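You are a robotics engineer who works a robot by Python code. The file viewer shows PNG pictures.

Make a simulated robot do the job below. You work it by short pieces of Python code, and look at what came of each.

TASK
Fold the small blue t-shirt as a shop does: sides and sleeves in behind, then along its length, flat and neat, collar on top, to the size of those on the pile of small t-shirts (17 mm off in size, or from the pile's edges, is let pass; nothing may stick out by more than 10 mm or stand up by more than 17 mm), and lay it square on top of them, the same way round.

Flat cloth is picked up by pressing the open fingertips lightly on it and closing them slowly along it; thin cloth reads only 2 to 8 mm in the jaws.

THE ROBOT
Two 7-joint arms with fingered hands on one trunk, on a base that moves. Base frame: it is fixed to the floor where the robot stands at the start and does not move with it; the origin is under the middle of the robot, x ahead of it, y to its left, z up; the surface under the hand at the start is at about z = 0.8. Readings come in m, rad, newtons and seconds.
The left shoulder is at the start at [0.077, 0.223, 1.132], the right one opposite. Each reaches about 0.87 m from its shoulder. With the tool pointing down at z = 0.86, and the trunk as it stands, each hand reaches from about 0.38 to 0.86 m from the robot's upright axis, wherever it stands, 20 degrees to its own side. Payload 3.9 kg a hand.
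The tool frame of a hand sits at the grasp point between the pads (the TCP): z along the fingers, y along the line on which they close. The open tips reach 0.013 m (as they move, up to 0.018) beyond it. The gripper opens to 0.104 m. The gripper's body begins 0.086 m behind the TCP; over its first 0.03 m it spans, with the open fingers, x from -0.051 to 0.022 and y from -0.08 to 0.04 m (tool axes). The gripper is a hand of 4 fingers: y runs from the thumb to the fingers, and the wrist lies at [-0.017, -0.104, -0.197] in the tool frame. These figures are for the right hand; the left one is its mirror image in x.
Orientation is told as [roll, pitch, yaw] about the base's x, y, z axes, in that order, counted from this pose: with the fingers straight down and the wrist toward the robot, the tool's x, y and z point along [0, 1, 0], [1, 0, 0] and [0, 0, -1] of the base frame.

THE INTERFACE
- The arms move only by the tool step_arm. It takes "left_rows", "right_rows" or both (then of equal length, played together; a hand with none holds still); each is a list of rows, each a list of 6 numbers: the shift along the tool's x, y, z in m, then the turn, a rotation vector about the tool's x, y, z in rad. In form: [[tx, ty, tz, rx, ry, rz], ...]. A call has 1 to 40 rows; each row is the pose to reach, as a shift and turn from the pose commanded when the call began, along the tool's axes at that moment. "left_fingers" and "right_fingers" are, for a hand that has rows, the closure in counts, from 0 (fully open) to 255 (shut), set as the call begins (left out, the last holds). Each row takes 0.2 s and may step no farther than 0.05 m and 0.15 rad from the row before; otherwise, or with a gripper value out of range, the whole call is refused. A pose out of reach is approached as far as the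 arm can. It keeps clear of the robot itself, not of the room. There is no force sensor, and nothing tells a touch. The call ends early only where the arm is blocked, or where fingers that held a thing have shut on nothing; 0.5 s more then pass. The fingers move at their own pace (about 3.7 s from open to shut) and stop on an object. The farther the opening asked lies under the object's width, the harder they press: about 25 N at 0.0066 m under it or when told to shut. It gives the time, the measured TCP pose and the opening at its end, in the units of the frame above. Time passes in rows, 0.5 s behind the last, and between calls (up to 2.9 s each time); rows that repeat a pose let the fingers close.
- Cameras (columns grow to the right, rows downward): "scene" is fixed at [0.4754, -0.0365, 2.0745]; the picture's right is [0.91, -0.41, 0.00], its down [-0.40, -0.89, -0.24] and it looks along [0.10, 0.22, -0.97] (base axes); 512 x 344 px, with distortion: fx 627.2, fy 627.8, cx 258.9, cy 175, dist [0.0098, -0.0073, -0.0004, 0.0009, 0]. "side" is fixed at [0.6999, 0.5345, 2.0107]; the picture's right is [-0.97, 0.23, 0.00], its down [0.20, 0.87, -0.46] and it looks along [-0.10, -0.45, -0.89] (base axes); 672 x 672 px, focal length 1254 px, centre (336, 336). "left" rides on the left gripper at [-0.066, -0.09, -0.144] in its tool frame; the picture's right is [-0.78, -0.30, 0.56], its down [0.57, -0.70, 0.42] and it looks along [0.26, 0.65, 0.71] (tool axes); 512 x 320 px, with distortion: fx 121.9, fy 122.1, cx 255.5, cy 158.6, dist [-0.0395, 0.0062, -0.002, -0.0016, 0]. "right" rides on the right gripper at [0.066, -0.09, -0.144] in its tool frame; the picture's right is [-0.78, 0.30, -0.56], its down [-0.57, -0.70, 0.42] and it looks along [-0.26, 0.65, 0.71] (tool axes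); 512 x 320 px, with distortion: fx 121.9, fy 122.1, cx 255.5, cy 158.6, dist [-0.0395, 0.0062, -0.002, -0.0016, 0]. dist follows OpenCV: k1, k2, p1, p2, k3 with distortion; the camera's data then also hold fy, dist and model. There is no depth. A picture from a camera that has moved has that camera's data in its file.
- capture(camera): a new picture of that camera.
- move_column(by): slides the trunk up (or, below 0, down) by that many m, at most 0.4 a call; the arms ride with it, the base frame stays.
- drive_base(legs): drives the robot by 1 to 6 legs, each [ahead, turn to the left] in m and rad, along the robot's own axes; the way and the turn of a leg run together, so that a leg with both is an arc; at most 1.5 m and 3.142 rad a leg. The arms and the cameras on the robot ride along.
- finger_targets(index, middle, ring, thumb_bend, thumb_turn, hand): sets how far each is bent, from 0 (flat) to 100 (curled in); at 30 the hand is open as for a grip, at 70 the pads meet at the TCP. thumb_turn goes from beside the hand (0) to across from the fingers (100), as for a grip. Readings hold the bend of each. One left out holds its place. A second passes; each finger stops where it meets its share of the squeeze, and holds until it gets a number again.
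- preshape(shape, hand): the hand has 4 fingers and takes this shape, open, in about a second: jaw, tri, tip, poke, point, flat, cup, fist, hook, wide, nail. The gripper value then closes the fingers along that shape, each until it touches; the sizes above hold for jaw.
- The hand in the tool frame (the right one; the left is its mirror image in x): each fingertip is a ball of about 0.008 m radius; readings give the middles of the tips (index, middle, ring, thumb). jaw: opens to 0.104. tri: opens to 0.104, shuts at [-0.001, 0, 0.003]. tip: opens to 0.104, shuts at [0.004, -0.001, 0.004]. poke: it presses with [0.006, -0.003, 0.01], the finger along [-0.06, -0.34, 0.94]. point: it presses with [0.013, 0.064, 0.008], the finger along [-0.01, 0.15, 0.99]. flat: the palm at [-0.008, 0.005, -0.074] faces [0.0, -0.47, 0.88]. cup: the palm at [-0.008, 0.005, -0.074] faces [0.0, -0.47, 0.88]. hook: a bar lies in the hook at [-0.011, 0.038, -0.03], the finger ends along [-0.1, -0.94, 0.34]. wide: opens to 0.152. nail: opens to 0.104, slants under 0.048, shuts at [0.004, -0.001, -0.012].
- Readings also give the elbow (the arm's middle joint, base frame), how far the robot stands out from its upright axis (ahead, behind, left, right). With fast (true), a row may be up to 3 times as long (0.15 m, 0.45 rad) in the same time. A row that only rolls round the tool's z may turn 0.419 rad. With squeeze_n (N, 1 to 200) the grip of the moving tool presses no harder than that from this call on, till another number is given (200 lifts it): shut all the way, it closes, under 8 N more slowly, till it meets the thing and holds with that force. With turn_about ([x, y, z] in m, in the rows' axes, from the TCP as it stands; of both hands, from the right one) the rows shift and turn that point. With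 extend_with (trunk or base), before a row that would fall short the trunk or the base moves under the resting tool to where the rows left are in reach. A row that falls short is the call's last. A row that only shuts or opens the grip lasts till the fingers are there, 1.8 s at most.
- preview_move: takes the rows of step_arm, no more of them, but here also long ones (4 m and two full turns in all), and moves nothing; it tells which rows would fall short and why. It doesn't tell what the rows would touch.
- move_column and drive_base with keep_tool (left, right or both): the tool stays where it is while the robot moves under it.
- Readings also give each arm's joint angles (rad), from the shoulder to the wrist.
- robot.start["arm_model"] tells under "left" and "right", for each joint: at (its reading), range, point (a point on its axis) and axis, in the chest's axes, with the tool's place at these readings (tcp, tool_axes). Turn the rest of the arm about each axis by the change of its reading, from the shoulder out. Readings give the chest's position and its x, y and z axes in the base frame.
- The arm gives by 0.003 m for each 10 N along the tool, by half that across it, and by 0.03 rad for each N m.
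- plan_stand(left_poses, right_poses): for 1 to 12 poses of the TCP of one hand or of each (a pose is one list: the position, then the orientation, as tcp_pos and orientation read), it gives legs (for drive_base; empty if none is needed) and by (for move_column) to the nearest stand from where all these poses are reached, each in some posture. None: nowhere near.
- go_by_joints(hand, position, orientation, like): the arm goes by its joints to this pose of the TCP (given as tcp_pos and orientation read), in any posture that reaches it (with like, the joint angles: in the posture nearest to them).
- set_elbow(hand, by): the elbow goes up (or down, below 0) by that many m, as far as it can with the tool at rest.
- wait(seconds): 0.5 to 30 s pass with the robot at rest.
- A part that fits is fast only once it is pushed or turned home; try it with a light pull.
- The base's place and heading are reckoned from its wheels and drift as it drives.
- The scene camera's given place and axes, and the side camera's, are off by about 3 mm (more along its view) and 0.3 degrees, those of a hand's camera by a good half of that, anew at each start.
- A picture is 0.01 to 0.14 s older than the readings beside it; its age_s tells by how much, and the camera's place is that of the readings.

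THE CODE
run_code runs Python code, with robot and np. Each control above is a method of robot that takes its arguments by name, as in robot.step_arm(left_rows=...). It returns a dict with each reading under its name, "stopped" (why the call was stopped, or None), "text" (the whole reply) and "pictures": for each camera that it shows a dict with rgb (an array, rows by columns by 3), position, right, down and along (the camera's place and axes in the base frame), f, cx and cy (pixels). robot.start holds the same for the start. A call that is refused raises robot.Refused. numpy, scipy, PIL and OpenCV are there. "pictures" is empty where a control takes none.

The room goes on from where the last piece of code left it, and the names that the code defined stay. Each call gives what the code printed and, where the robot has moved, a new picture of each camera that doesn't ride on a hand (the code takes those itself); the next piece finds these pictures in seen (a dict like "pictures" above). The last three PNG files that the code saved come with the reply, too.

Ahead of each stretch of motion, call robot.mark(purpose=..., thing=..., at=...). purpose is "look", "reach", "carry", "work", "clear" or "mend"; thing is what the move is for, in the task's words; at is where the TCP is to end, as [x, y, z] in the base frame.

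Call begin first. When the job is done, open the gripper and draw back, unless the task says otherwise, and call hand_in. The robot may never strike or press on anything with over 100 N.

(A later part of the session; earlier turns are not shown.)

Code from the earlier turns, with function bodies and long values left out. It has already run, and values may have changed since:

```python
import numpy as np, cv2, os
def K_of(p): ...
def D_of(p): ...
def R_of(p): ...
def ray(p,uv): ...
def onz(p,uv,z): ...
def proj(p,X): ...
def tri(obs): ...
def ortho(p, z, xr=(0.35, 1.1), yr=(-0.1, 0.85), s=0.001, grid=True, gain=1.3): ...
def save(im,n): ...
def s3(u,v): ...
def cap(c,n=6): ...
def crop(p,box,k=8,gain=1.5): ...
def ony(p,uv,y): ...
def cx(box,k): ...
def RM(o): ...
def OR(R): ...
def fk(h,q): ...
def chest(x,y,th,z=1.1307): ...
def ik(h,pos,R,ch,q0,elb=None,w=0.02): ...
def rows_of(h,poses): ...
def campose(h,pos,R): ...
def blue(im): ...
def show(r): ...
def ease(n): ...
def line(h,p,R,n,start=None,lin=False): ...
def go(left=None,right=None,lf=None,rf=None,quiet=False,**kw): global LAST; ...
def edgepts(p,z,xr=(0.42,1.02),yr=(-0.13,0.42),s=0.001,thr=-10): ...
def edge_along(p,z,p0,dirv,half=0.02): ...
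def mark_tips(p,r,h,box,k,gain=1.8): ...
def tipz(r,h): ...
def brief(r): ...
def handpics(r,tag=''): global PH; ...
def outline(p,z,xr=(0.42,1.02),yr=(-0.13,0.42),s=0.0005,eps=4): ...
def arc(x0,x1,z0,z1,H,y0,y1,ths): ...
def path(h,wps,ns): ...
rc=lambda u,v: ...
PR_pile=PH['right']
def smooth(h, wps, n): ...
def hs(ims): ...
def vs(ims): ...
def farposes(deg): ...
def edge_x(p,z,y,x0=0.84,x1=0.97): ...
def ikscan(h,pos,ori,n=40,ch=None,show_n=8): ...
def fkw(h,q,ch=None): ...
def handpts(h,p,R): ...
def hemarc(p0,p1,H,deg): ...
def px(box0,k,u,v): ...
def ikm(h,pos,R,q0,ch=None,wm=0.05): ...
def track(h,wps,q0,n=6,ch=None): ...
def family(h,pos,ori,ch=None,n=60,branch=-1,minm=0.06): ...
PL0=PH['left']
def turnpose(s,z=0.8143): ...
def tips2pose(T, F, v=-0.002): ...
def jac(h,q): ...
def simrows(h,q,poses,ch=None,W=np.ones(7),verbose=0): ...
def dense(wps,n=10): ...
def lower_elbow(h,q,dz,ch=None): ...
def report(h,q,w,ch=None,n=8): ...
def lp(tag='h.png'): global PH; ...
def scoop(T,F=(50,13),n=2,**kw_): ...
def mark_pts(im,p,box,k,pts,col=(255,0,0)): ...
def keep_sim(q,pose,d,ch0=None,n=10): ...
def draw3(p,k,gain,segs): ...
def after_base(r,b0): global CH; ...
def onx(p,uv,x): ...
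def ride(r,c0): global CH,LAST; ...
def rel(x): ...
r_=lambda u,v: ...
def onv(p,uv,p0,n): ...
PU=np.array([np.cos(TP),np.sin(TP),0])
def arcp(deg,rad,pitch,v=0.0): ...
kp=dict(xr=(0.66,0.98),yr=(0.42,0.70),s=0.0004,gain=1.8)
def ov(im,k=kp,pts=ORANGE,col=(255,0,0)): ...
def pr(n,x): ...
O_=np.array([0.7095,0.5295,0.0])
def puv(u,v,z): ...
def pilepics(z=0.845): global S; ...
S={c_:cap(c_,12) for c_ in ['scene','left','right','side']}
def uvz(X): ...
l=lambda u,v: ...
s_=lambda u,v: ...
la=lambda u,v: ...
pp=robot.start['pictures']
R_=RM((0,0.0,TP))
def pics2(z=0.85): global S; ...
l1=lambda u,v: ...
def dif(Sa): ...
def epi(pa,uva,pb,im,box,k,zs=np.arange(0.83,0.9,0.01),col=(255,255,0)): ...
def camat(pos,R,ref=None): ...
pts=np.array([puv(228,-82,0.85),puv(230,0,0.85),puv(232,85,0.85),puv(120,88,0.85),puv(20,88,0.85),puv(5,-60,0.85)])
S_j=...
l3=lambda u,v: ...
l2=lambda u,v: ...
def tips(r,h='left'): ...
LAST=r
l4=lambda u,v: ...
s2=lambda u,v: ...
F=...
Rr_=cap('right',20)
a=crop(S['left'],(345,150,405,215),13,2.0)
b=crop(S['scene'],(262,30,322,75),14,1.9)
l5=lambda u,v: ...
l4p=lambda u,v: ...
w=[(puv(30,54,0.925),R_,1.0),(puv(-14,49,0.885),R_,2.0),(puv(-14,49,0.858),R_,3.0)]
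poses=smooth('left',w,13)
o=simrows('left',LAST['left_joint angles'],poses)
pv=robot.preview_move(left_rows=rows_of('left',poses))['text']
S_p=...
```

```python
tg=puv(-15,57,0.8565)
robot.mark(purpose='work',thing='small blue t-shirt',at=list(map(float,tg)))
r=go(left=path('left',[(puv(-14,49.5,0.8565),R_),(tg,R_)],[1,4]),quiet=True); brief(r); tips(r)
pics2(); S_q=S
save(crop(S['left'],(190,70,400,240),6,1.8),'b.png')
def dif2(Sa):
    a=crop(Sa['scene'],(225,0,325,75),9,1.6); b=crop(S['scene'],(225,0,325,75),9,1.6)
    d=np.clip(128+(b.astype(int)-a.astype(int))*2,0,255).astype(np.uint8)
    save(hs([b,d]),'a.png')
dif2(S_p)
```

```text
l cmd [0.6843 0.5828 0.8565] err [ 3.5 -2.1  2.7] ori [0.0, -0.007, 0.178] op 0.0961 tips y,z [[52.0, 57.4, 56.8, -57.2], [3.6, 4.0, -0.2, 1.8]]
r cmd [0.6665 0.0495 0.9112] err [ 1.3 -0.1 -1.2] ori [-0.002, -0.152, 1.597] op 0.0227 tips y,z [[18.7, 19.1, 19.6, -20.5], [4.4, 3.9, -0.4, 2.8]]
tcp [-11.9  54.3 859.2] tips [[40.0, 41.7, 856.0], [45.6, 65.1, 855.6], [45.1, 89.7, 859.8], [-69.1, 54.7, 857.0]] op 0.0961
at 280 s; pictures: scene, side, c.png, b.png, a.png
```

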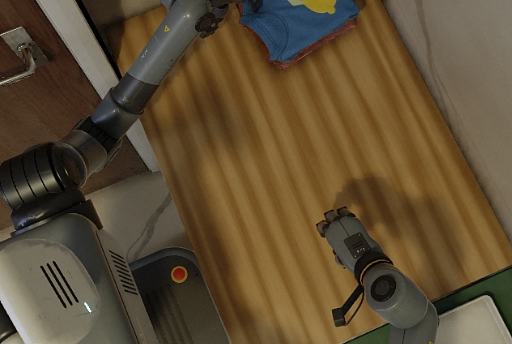

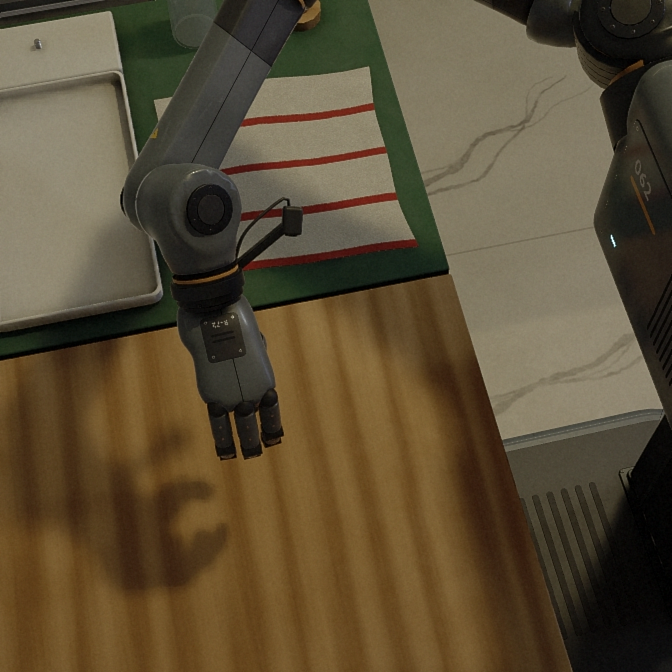

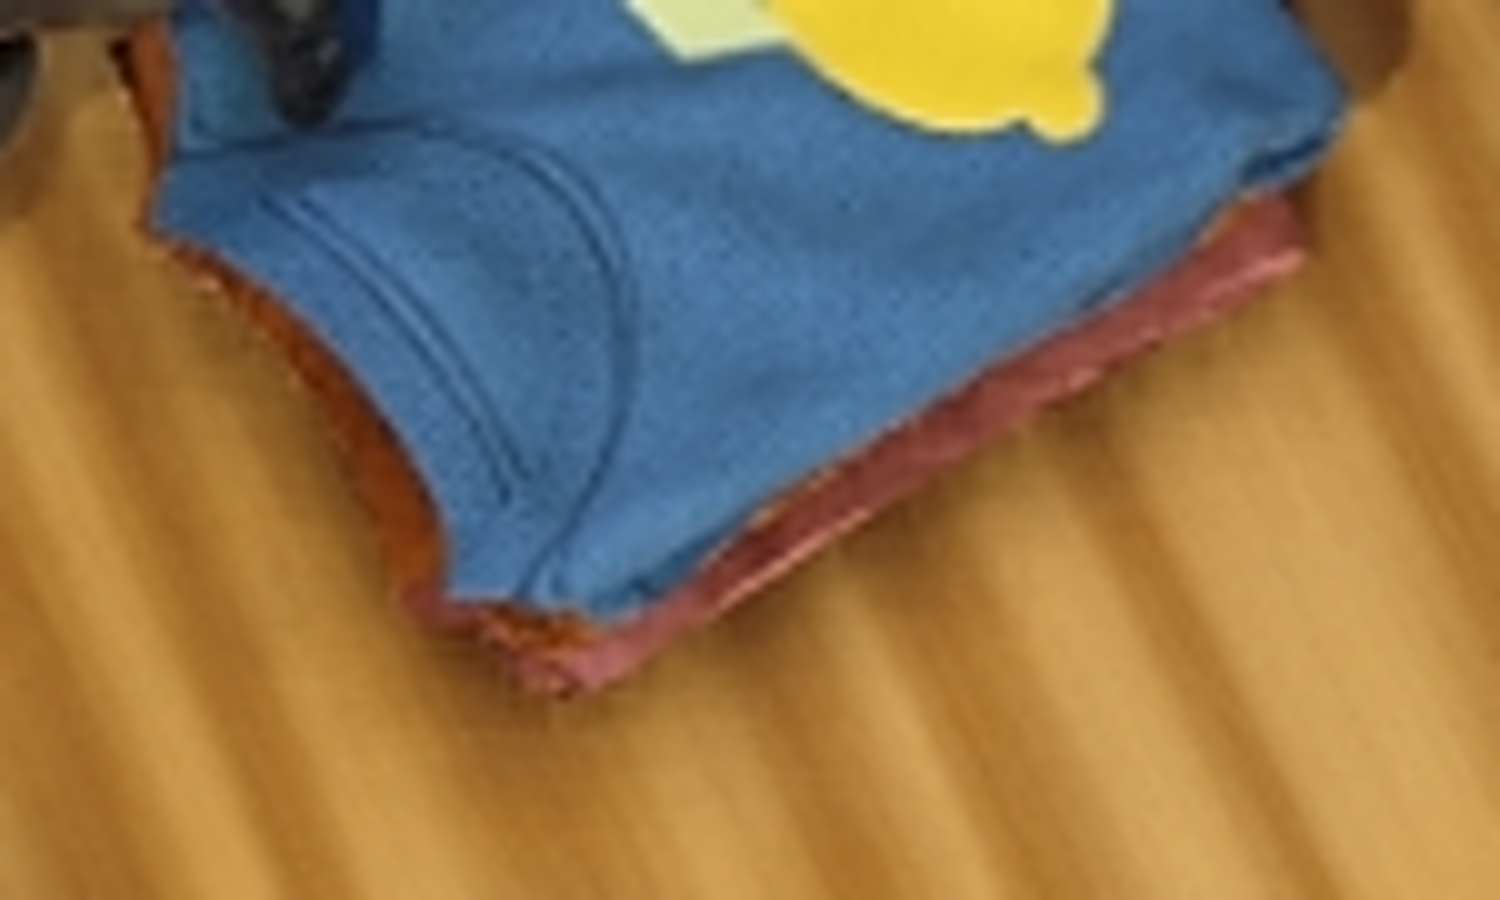

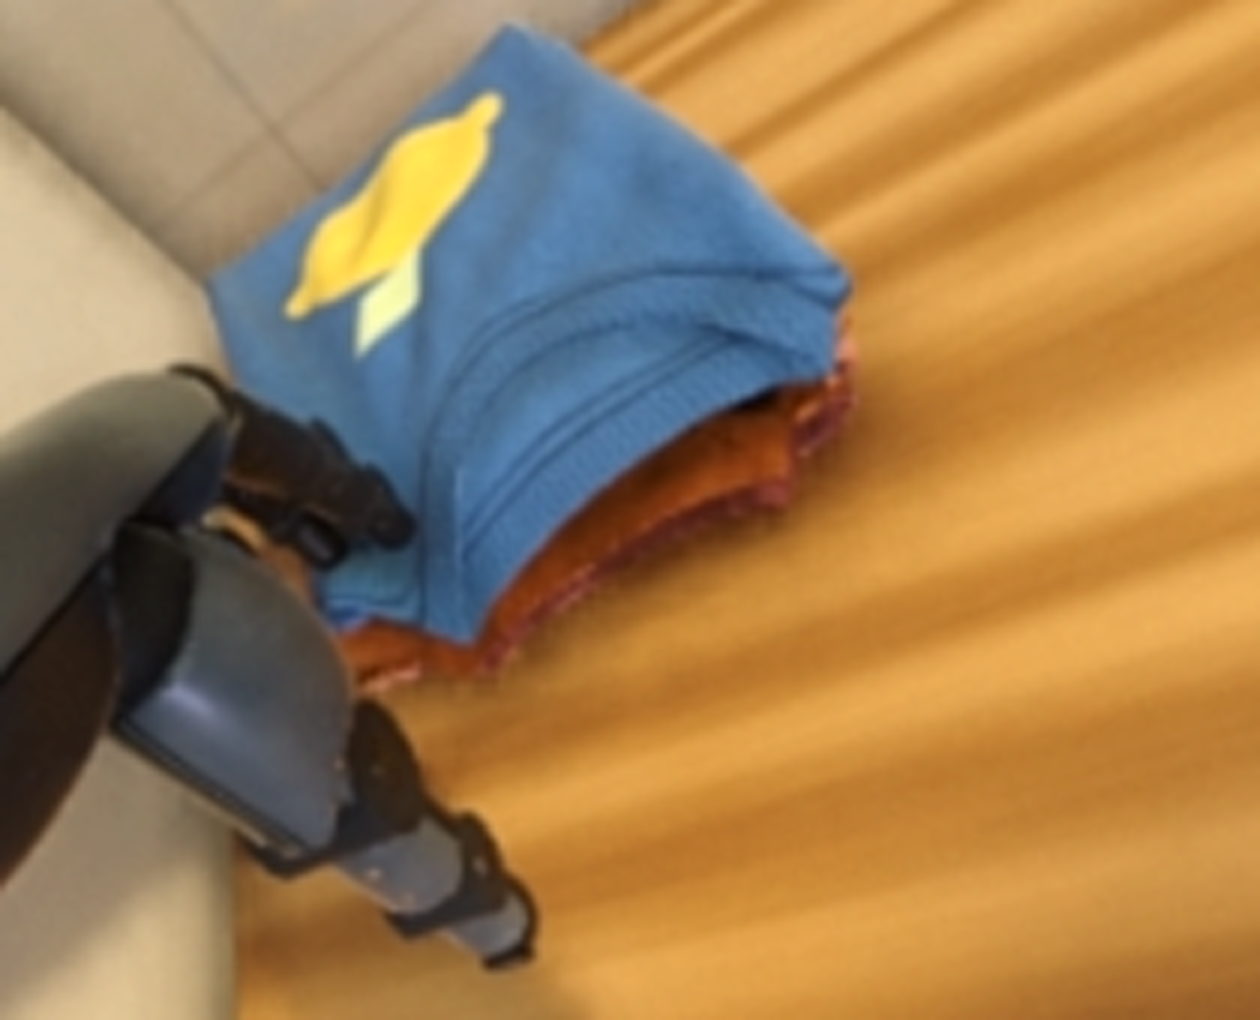

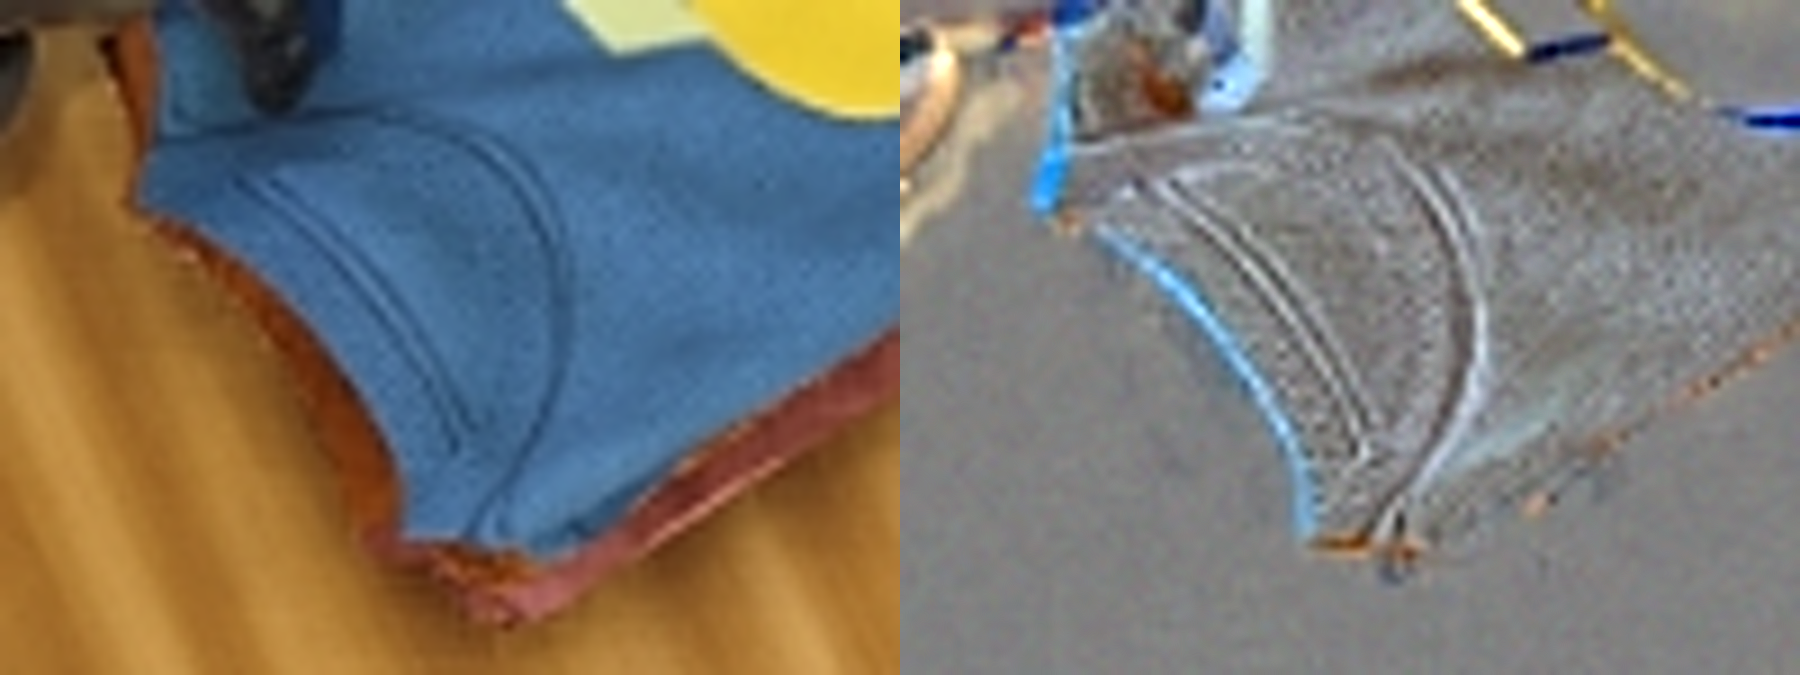

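```python
w=[(puv(-15,61,0.857),R_,0.8),(puv(-15,62.5,0.872),R_,1.5),(puv(15,62,0.915),R_,2.3),(puv(70,62,0.95),RM((0,0,0.2)),3.4)]
poses=smooth('left',w,14)
o=simrows('left',LAST['left_joint angles'],poses); print(np.round(o[-1][0],2),o[-1][1],max(e[1] for _,e in o), w[-1][0])
c=camat(w[-1][0],w[-1][1]); print(proj(c,pts))
pv=robot.preview_move(left_rows=rows_of('left',poses))['text']; print(pv)
if 'every row' in pv and max(e[1] for _,e in o)<0.485:
    robot.mark(purpose='work',thing='small blue t-shirt',at=list(map(float,w[-1][0])))
    r=go(left=poses,quiet=True); brief(r); print(r['left_elbow'])
    S={c_:cap(c_,20) for c_ in ['scene','left']}; S_r=S
    save(crop(S['left'],(220,80,420,280),5,1.8),'b.png')
    save(crop(S['scene'],(225,0,375,90),10,1.6),'c.png')
    save(hs([ov(ortho(S['left'],0.85,**kp)),ov(ortho(S['scene'],0.85,**kp))]),'a.png')
```

```text
[ 0.46  0.6   0.41  1.65  0.46 -1.64 -0.03] [0.4105 0.4629 0.9438] 0.46285444622825556 [0.7669 0.6033 0.95  ]
[[303.8501 114.1765]
 [277.5104 133.1506]
 [253.4971 150.4656]
 [265.2718 182.5806]
 [282.8298 226.7339]
 [369.9743 195.7465]]
every row is in reach
left fingertips at the last pose, as now bent (base frame): [[0.819, 0.601, 0.947], [0.823, 0.624, 0.948], [0.819, 0.647, 0.952], [0.714, 0.591, 0.949]]
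l cmd [0.7669 0.6033 0.95  ] err [ 3.3 -0.8  1.7] ori [-0.003, 0.002, 0.192] op 0.0947 tips y,z [[55.3, 57.4, 56.8, -57.2], [3.8, 4.0, -0.2, 1.8]]
r cmd [0.6665 0.0495 0.9112] err [ 1.8  0.4 -1.4] ori [-0.002, -0.152, 1.597] op 0.0227 tips y,z [[18.7, 19.1, 19.6, -20.5], [4.4, 3.9, -0.4, 2.8]]
[0.4131, 0.4639, 0.945]
at 283 s; pictures: scene, side, b.png, c.png, a.png
```

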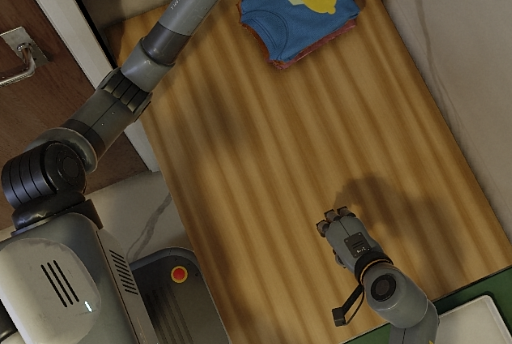

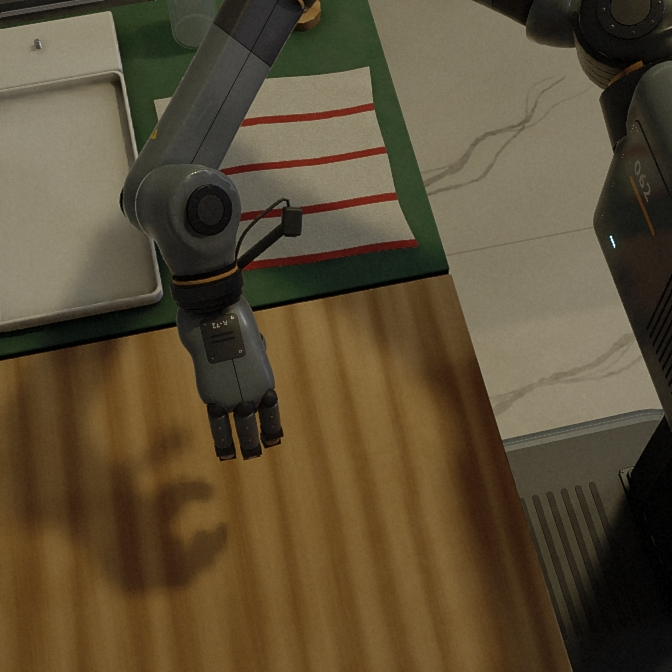

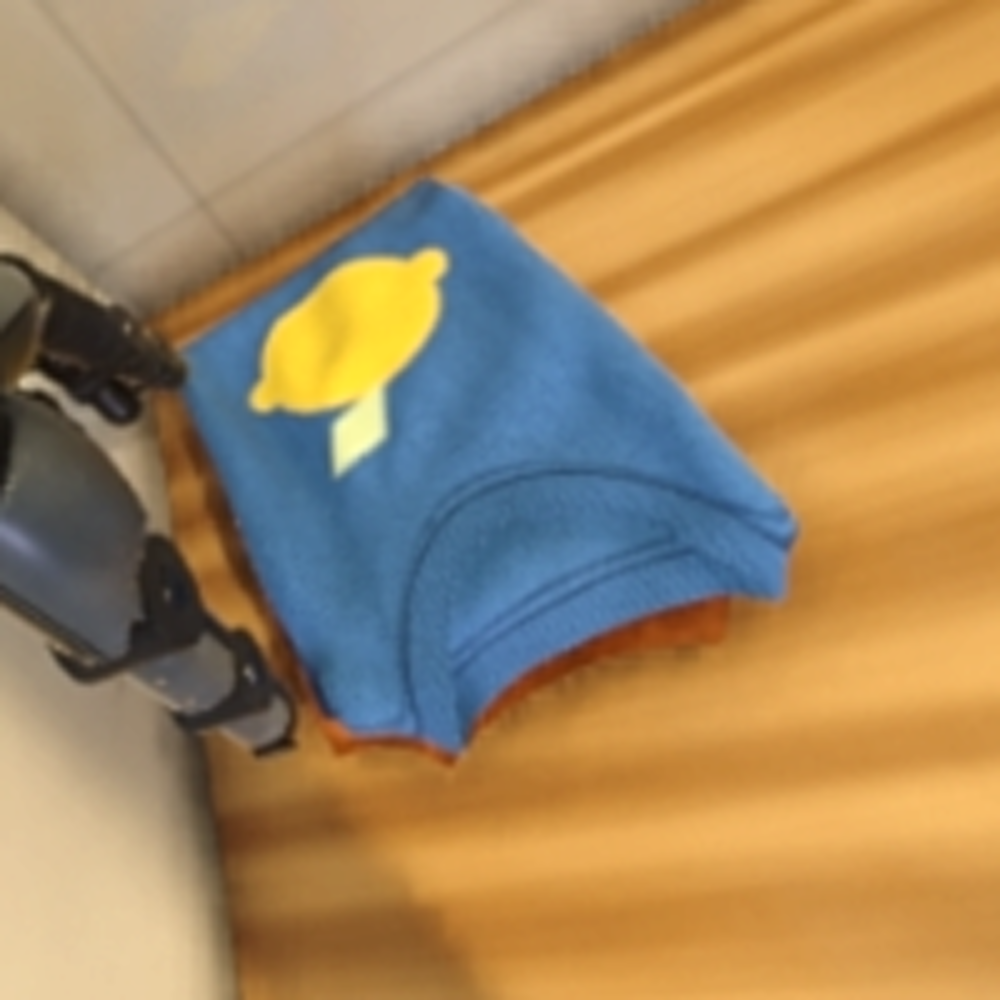

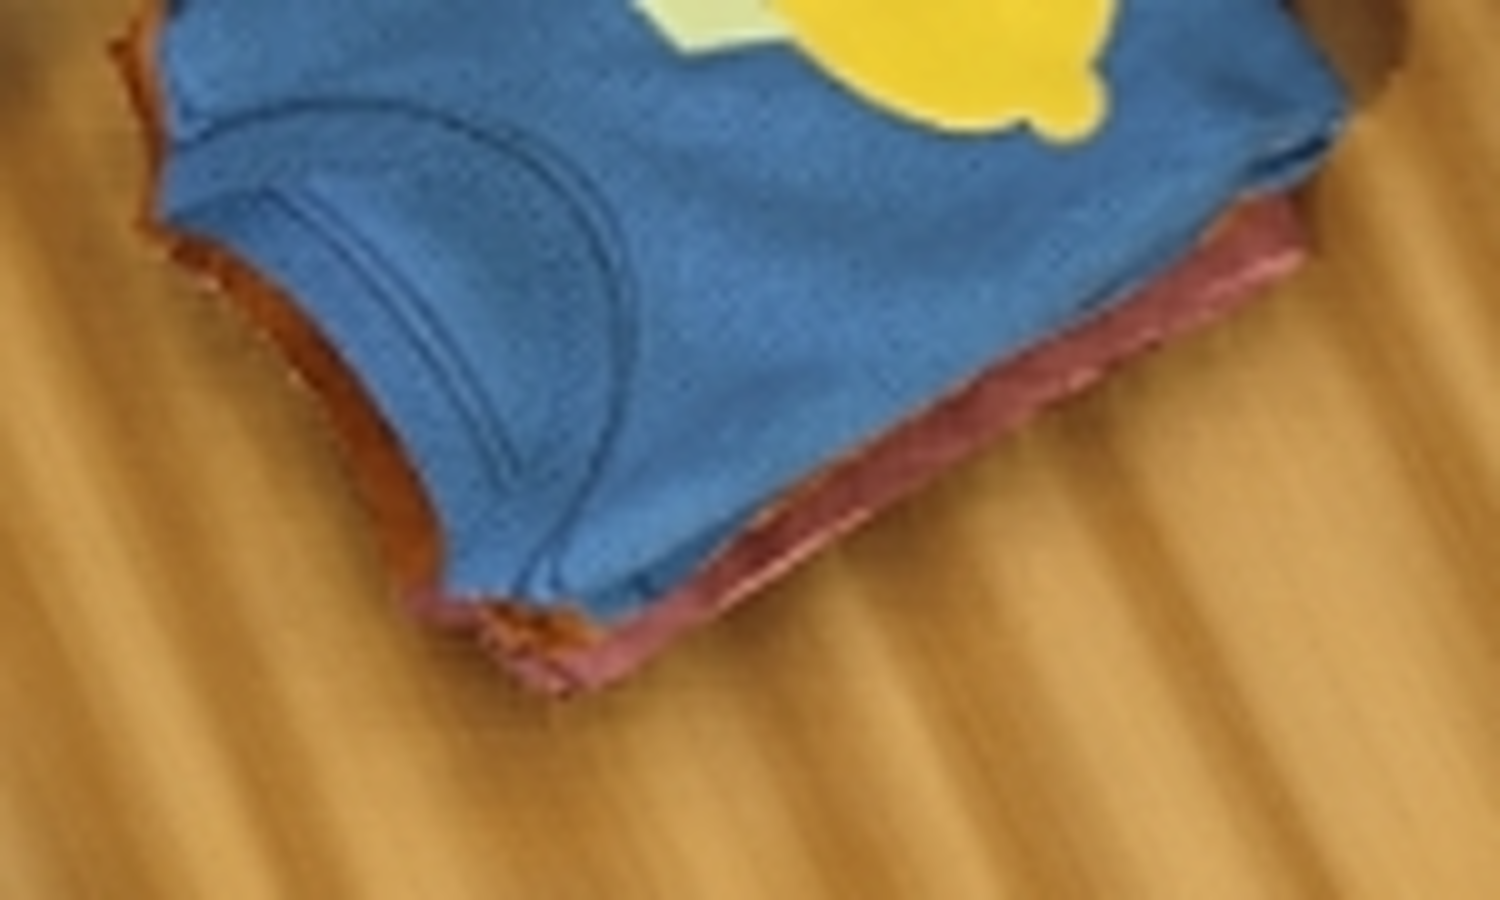

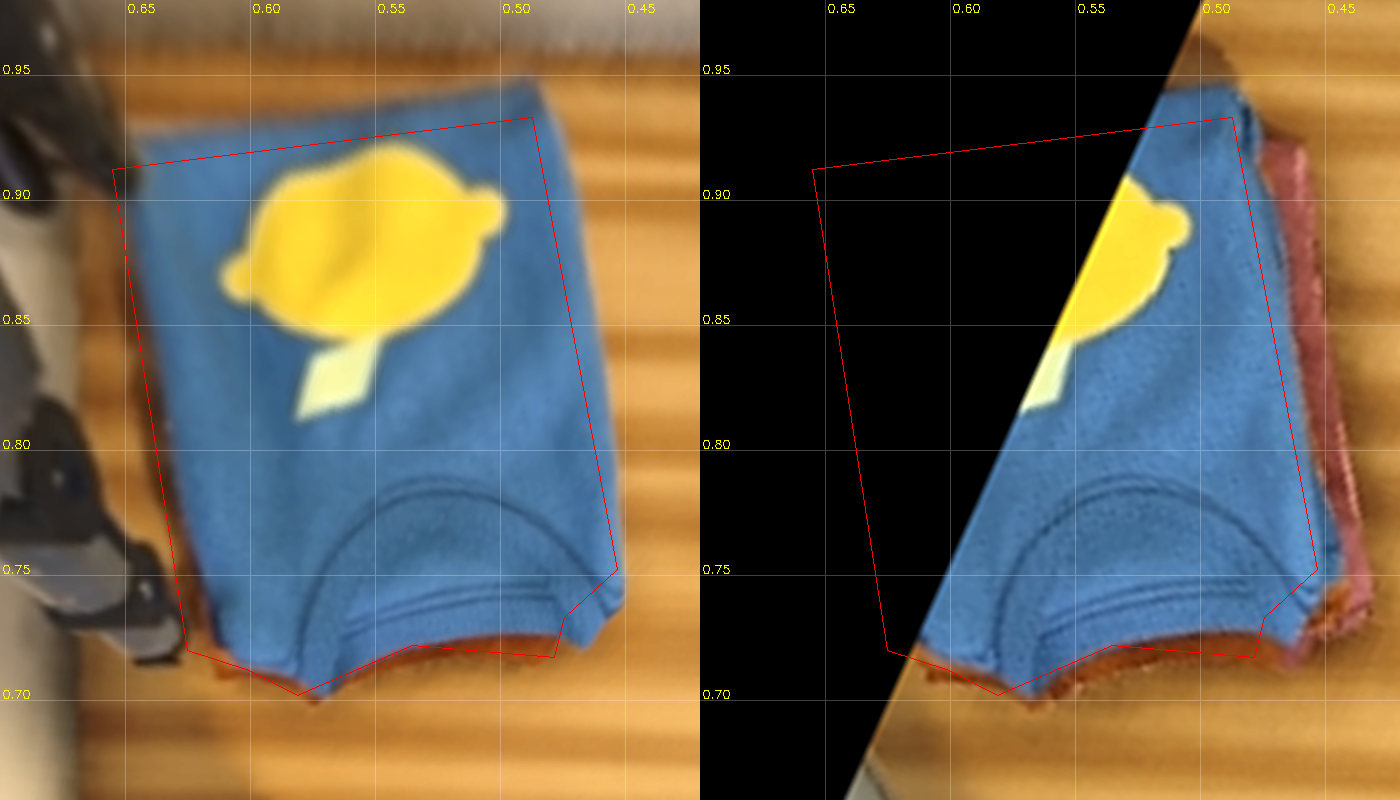

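```python
l4=lambda u,v:(S['left'],px((220,80),5,u,v)); s2=lambda u,v:(S['scene'],px((225,0),10,u,v))
F={'fold R':[l4(430,178),s2(1348,105)],'nub R':[l4(428,266),s2(1065,107)],'tip R':[l4(783,600),s2(443,595)],'tip L':[l4(457,757),s2(160,223)],
   'shoulder R':[l4(798,528),s2(555,603)],'seam end':[l4(692,548),s2(510,492)],'leaf side':[l4(387,436),s2(688,55)]}
for k_,o in F.items():
    X,res=tri(o); print(k_,uvz(X),res)
for z in (0.818,0.824,0.83): print('orange far',z,[uvz(onz(pp['scene'],px((225,0),12,*p),z))[:2].tolist() for p in [(1535,195),(1490,95),(1432,0)]])
for z in (0.846,0.851,0.856): print('blue far',z,[uvz(onz(S['scene'],px((225,0),10,*p),z))[:2].tolist() for p in [(1350,105),(1315,50),(1283,0)]])
# orange far edge from the early hand-camera pictures
save(hs([ov(ortho(PR_pile,0.826,**kp)),ov(ortho(PL0,0.826,**kp))]),'a.png')
save(crop(S['left'],(268,195,328,245),15,2.1),'b.png')
save(crop(PR_pile,(0,0,512,320),3,1.6),'c.png')
```

```text
fold R [222.4 -86.1 852.3] [0.0006, 0.0006]
nub R [169.6 -54.5 860.2] [0.0, 0.0]
tip R [ -0.3 -65.8 846.1] [0.0007, 0.0007]
tip L [  0.6  44.3 837.5] [0.0017, 0.0017]
shoulder R [ 15.2 -82.3 850.9] [0.0021, 0.0021]
seam end [ 23.  -56.2 850.5] [0.0012, 0.0012]
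leaf side [112.6   3.8 853.4] [0.0005, 0.0005]
orange far 0.818 [[217.9, -76.2], [223.1, -55.3], [225.8, -33.6]]
orange far 0.824 [[215.2, -78.3], [220.5, -57.4], [223.2, -35.9]]
orange far 0.83 [[212.6, -80.4], [217.8, -59.6], [220.5, -38.2]]
blue far 0.846 [[226.2, -83.7], [227.9, -68.9], [229.3, -55.4]]
blue far 0.851 [[224.0, -85.5], [225.6, -70.7], [227.0, -57.3]]
blue far 0.856 [[221.7, -87.2], [223.3, -72.6], [224.7, -59.1]]
at 283 s; pictures: a.png, b.png, c.png
```

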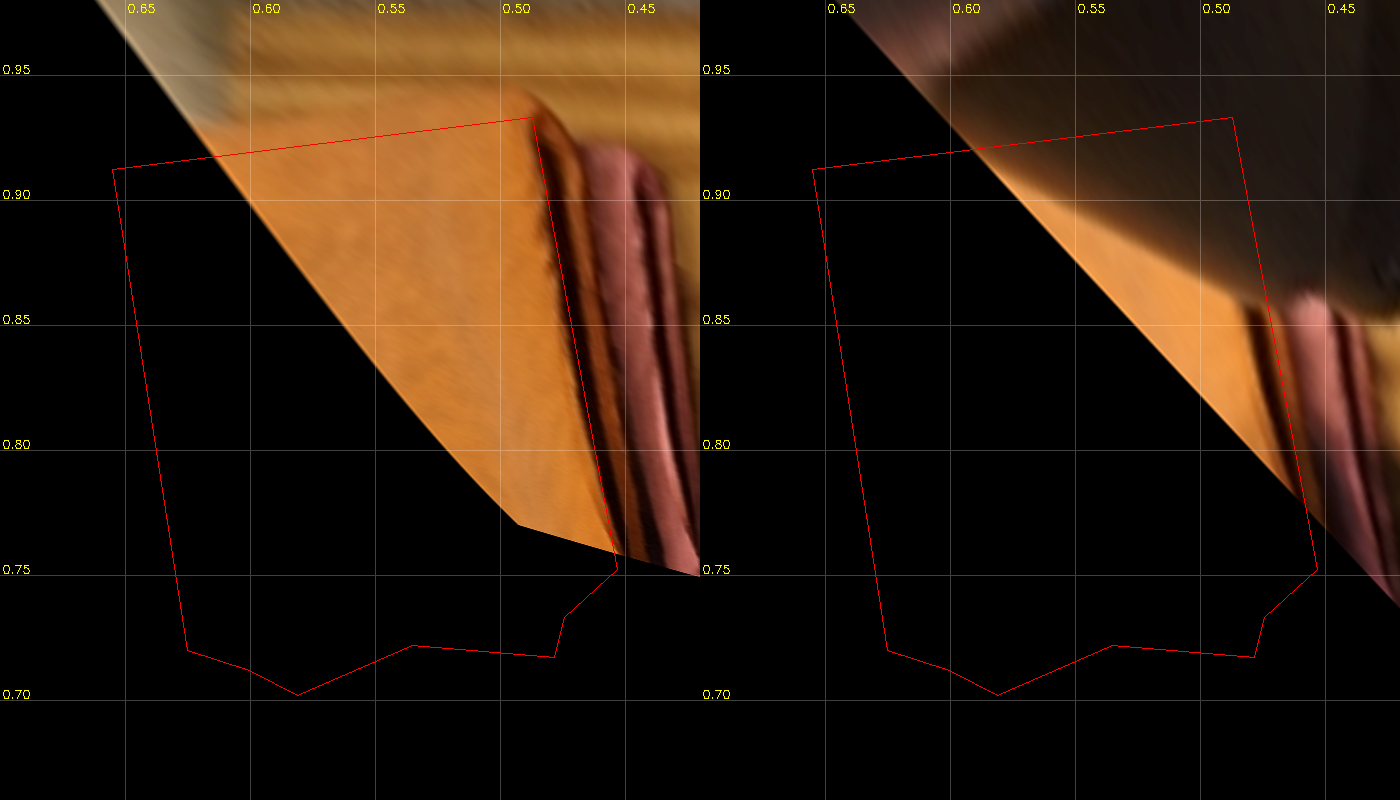

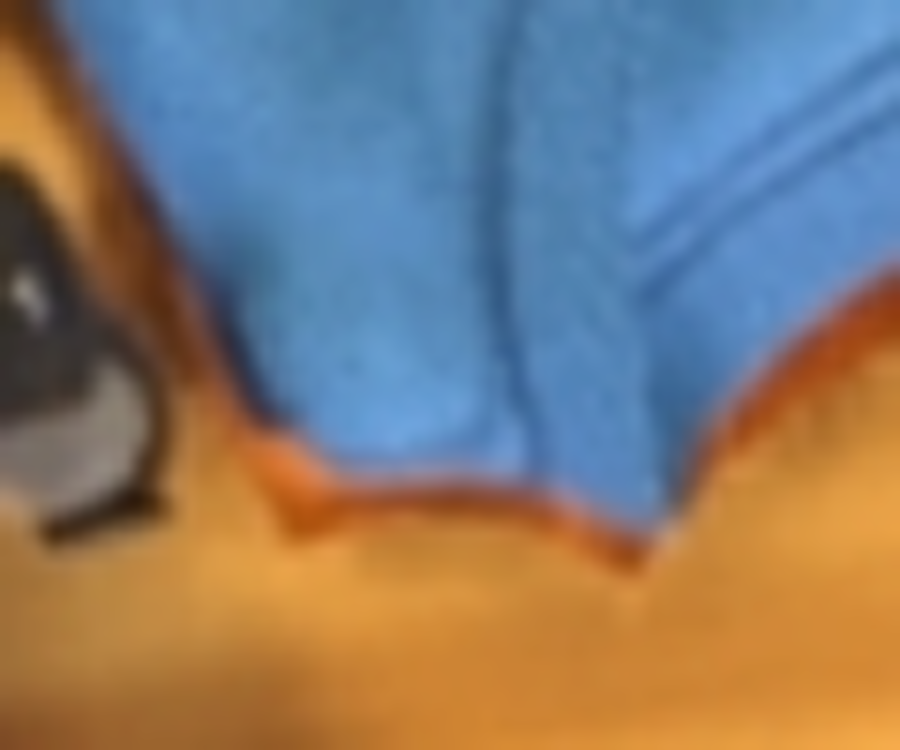

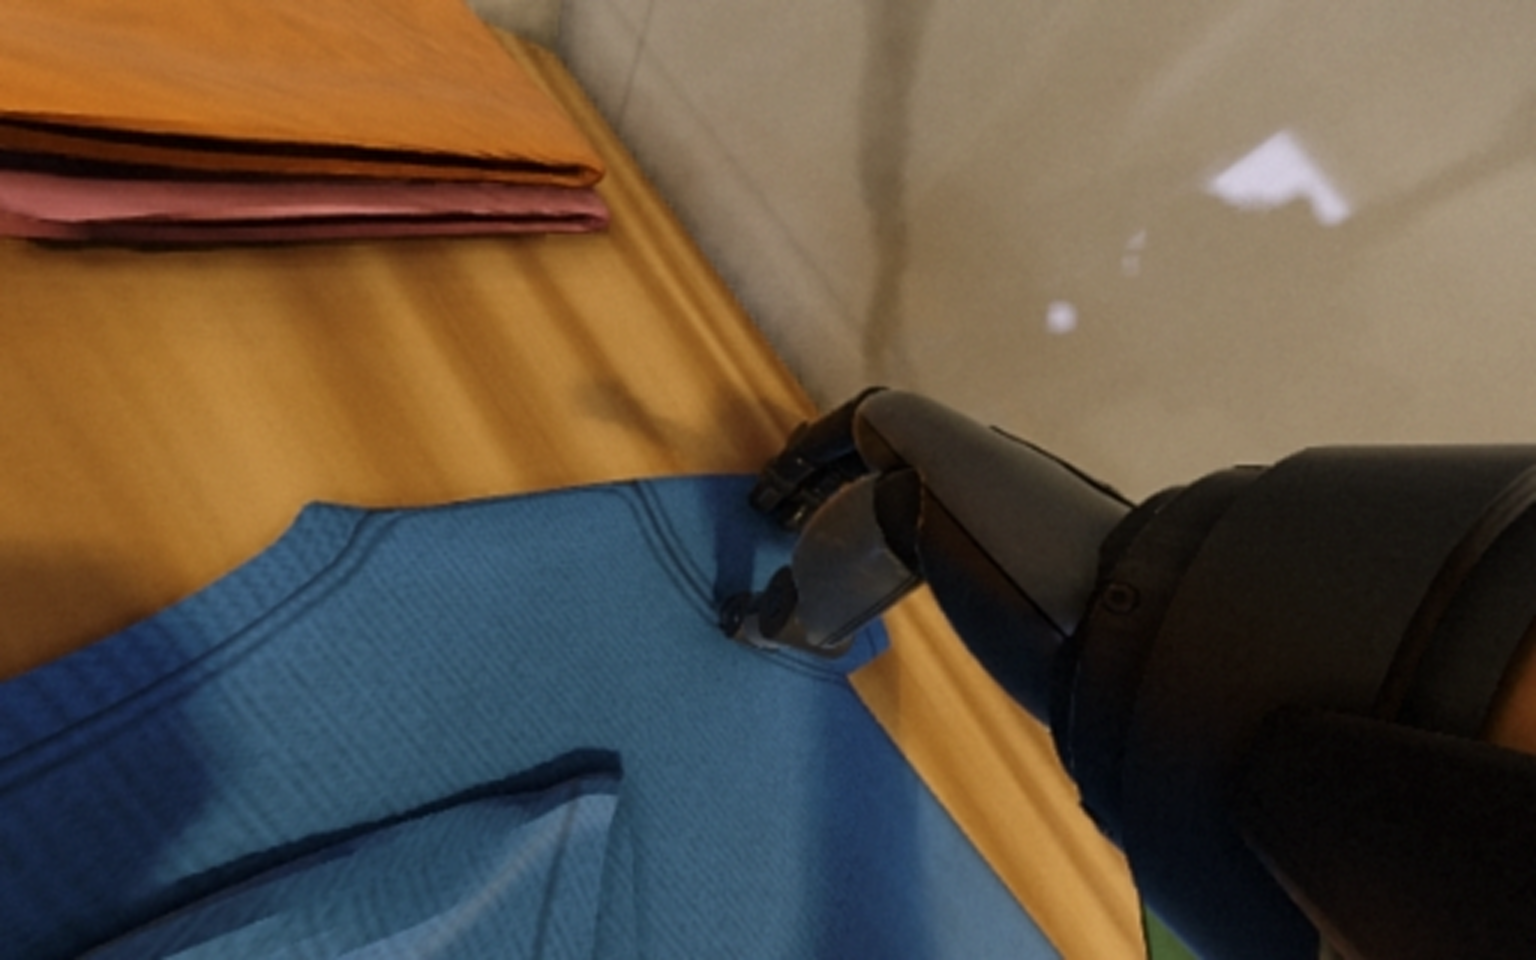

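```python
def yel(p):
    a=p['rgb'].astype(np.float32); return cv2.GaussianBlur((a[...,0]-a[...,2])/(a.sum(2)+1),(0,0),0.5)
def samp(im,uv): return cv2.remap(im,uv[:,0].astype(np.float32)[None],uv[:,1].astype(np.float32)[None],cv2.INTER_LINEAR)[0]
def lemon_heights(A,B,cen):
    ya,yb=yel(A),yel(B); c=proj(A,cen)[0]; out=[]
    for ang in np.arange(0,360,15):
        d=np.array([np.cos(np.radians(ang)),np.sin(np.radians(ang))]); t=np.arange(2,35,0.05)
        s=samp(ya,c+t[:,None]*d); i=np.argmax(s<0.08); uv=c+t[i]*d
        zs=np.arange(0.84,0.885,0.0005); X=np.array([onz(A,uv,z) for z in zs]); sb=samp(yb,proj(B,X))
        k=np.where(np.diff(np.sign(sb-0.08))!=0)[0]
        if len(k)==1: out.append(uvz(X[k[0]]).tolist())
    return out
for o in lemon_heights(S['left'],S_q['left'],puv(172,-8,0.858)): print(o)
print('scene');
for o in lemon_heights(S['left'],S['scene'],puv(172,-8,0.858)): print(o)
```

```text
[139.8, -39.2, 861.5]
[134.0, -29.3, 862.5]
[130.9, -20.7, 862.5]
[130.0, -12.8, 861.0]
[128.5, -4.6, 858.5]
[112.1, 9.1, 858.5]
[136.1, 22.1, 862.0]
[179.9, 38.4, 855.0]
[191.8, 30.2, 856.5]
[177.7, -52.6, 863.5]
[150.2, -48.4, 860.5]
scene
[141.4, -21.7, 846.0]
[135.6, -13.0, 852.0]
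[179.4, -53.0, 861.5]
[154.4, -57.3, 872.5]
[148.8, -48.1, 862.5]
at 283 s; pictures: none, as the robot has not moved
```

```python
def at_u(p,uv,u):
    o,d=ray(p,uv); t=(u/1000-(o-O_)[:2]@PU[:2])/(d[:2]@PU[:2]); return uvz(o+t*d)
for pt in [(510,24),(460,85),(400,143),(350,190),(290,235),(212,285)]:
    uv=px((190,70),6,*pt); print(pt,[at_u(S_q['left'],uv,u).tolist() for u in (195,205,215,222)])
print('now')
for pt in [(430,178),(360,228),(300,270),(240,312),(187,348)]:
    uv=px((220,80),5,*pt); print(pt,[at_u(S['left'],uv,u).tolist() for u in (205,215,222)])
print('lemon far edge now',[[at_u(S['left'],px((220,80),5,*pt),u).tolist() for u in (195,205)] for pt in [(355,258),(320,280),(280,312)]])
print('lemon far edge q',[[at_u(S_q['left'],px((190,70),6,*pt),u).tolist() for u in (195,205)] for pt in [(415,135),(385,165),(330,215)]])
save(hs([crop(S_q['left'],(215,68,290,140),11,1.9),crop(S['left'],(250,108,325,180),11,1.9)]),'a.png')
```

```text
(510, 24) [[195.0, -84.9, 868.3], [205.0, -87.4, 863.8], [215.0, -89.8, 859.4], [222.0, -91.5, 856.2]]
(460, 85) [[195.0, -58.1, 863.8], [205.0, -59.7, 859.1], [215.0, -61.3, 854.5], [222.0, -62.4, 851.3]]
(400, 143) [[195.0, -27.1, 862.7], [205.0, -27.6, 858.0], [215.0, -28.1, 853.4], [222.0, -28.5, 850.1]]
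(350, 190) [[195.0, -0.3, 862.2], [205.0, 0.1, 857.6], [215.0, 0.5, 852.9], [222.0, 0.7, 849.6]]
(290, 235) [[195.0, 30.3, 865.4], [205.0, 31.7, 860.8], [215.0, 33.1, 856.2], [222.0, 34.1, 853.0]]
(212, 285) [[195.0, 68.9, 872.5], [205.0, 71.6, 868.2], [215.0, 74.3, 863.8], [222.0, 76.1, 860.8]]
now
(430, 178) [[205.0, -80.8, 869.3], [215.0, -84.1, 859.1], [222.0, -86.5, 852.0]]
(360, 228) [[205.0, -42.1, 870.5], [215.0, -43.7, 860.4], [222.0, -44.8, 853.3]]
(300, 270) [[205.0, -7.4, 872.1], [215.0, -7.5, 862.0], [222.0, -7.5, 855.0]]
(240, 312) [[205.0, 28.8, 873.7], [215.0, 30.4, 863.8], [222.0, 31.5, 856.8]]
(187, 348) [[205.0, 62.0, 875.9], [215.0, 65.1, 866.0], [222.0, 67.2, 859.1]]
lemon far edge now [[[195.0, -31.8, 866.1], [205.0, -32.9, 855.3]], [[195.0, -12.4, 868.3], [205.0, -12.6, 857.6]], [[195.0, 12.4, 866.7], [205.0, 13.3, 855.9]]]
lemon far edge q [[[195.0, -33.6, 861.0], [205.0, -34.4, 856.2]], [[195.0, -17.3, 860.1], [205.0, -17.5, 855.3]], [[195.0, 12.4, 860.1], [205.0, 13.2, 855.3]]]
at 283 s; pictures: a.png
```

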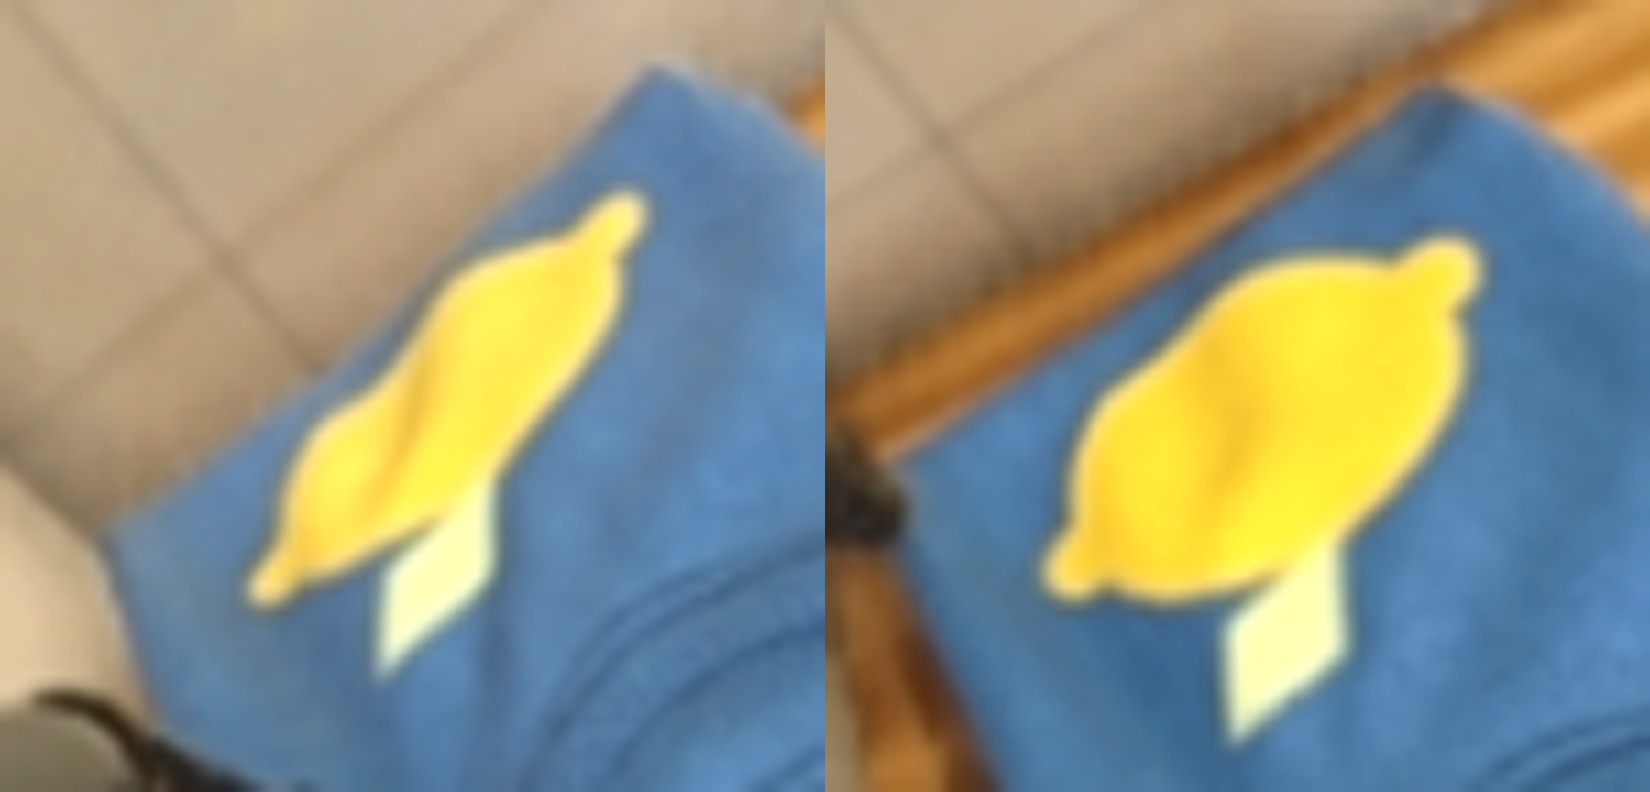

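```python
Rr_=cap('right',4)
def camat_r(pos,R,ref):
    p=dict(ref); R0_=RM(LAST['right_orientation']); p0=np.array(LAST['right_tcp_pos']); T=R@R0_.T
    p['position']=pos+T@(np.array(ref['position'])-p0)
    for k_ in ('right','down','along'): p[k_]=T@np.array(ref[k_])
    return p
im=crop(Rr_,(130,40,430,260),4,1.7)
for col,(pos,ori) in zip([(255,0,0),(0,255,0),(0,0,255)],[((0.66,0.02,0.93),(0,-0.15,1.3)),((0.66,0.02,0.93),(0,0.0,1.45)),((0.66,0.02,0.93),(0,-0.15,1.9))]):
    for a in proj(camat_r(np.array(pos),RM(ori),Rr_),np.r_[pts,pts-[0,0,0.05]]): cv2.circle(im,(int((a[0]-130)*4),int((a[1]-40)*4)),4,col,-1)
save(im,'a.png')
wl=[(np.array([0.72,0.50,0.975]),RM((0,-0.08,0.25)),1.0),(np.array([0.65,0.34,0.99]),RM((0,-0.2,0.3)),2.2)]
pl=smooth('left',wl,12); o=simrows('left',LAST['left_joint angles'],pl); print(np.round(o[-1][0],2),o[-1][1],max(e[1] for _,e in o))
print(proj(camat(wl[-1][0],wl[-1][1]),pts))
```

```text
[ 0.18  0.3  -0.17  2.53 -0.12 -1.92  0.51] [0.3399 0.3786 0.8663] 0.45757210084080546
[[251.7617 146.307 ]
 [237.824  155.5896]
 [224.9254 164.1966]
 [221.8785 183.1363]
 [218.7916 205.5374]
 [250.9354 193.022 ]]
at 283 s; pictures: a.png
```

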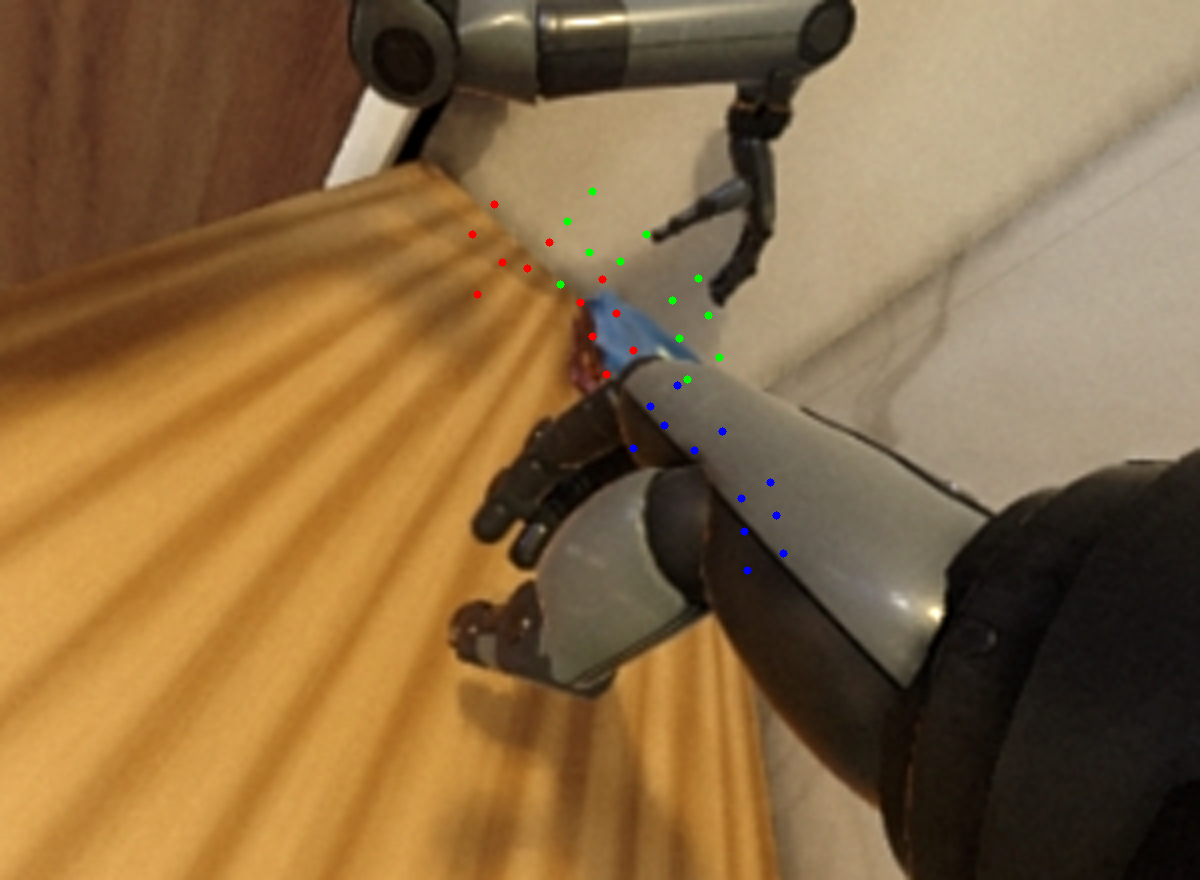

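```python
wl=[(np.array([0.745,0.50,0.975]),RM((0,0.0,0.22)),1.0),(np.array([0.71,0.31,0.985]),RM((0,0.05,0.25)),2.3)]
pl=smooth('left',wl,12); o=simrows('left',LAST['left_joint angles'],pl); print(np.round(o[-1][0],2),o[-1][1],max(e[1] for _,e in o),min(e[2] for _,e in o))
pr=line('right',np.array([0.66,0.0,0.94]),RM((0,0.03,1.35)),12)
pv=robot.preview_move(left_rows=rows_of('left',pl),right_rows=rows_of('right',pr))['text']; print(pv)
if 'every row' in pv:
    robot.mark(purpose='clear',thing='small blue t-shirt',at=[0.71,0.31,0.985])
    r=go(left=pl,right=pr,lf=0,rf=0)
    S={c_:cap(c_,20) for c_ in ['scene','left','right']}; S_s=S
    save(crop(S['scene'],(225,0,375,90),10,1.6),'c.png')
    q=proj(S['right'],puv(110,0,0.84))[0].astype(int)
    save(crop(S['right'],(q[0]-45,q[1]-35,q[0]+45,q[1]+35),14,1.9),'b.png'); print(q)
    save(crop(S['left'],(150,100,330,240),7,1.8),'a.png')
```

```text
[ 0.48  0.28 -0.13  2.2   0.09 -2.08  0.54] [0.4242 0.3638 0.9013] 0.45875912513025296 0.9012575465592353
every row is in reach
left fingertips at the last pose, as now bent (base frame): [[0.768, 0.311, 0.98], [0.764, 0.333, 0.98], [0.758, 0.357, 0.984], [0.656, 0.295, 0.988]]
right fingertips at the last pose, as now bent (base frame): [[0.657, 0.02, 0.935], [0.676, 0.016, 0.935], [0.696, 0.012, 0.939], [0.657, -0.02, 0.937]]
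left tcp [0.7114 0.3091 0.987 ] err mm [ 1.4 -0.9  2. ] ori [0.007, 0.045, 0.243] open 0.104 bend [30.0, 30.0, 30.0, 30.0, 98.0] elbow [0.419, 0.4472, 0.9367]
right tcp [ 0.6614 -0.0003  0.9387] err mm [ 1.4 -0.3 -1.3] ori [0.002, 0.024, 1.347] open 0.1037 bend [30.0, 30.0, 30.0, 29.0, 98.0] elbow [0.45, -0.3681, 1.1981]
stopped None t 286.0 chest [0.187, 0.0776, 1.133] out [0.6, 0.24, 0.44, 0.52]
[283  97]
at 286 s; pictures: scene, side, c.png, b.png, a.png
```

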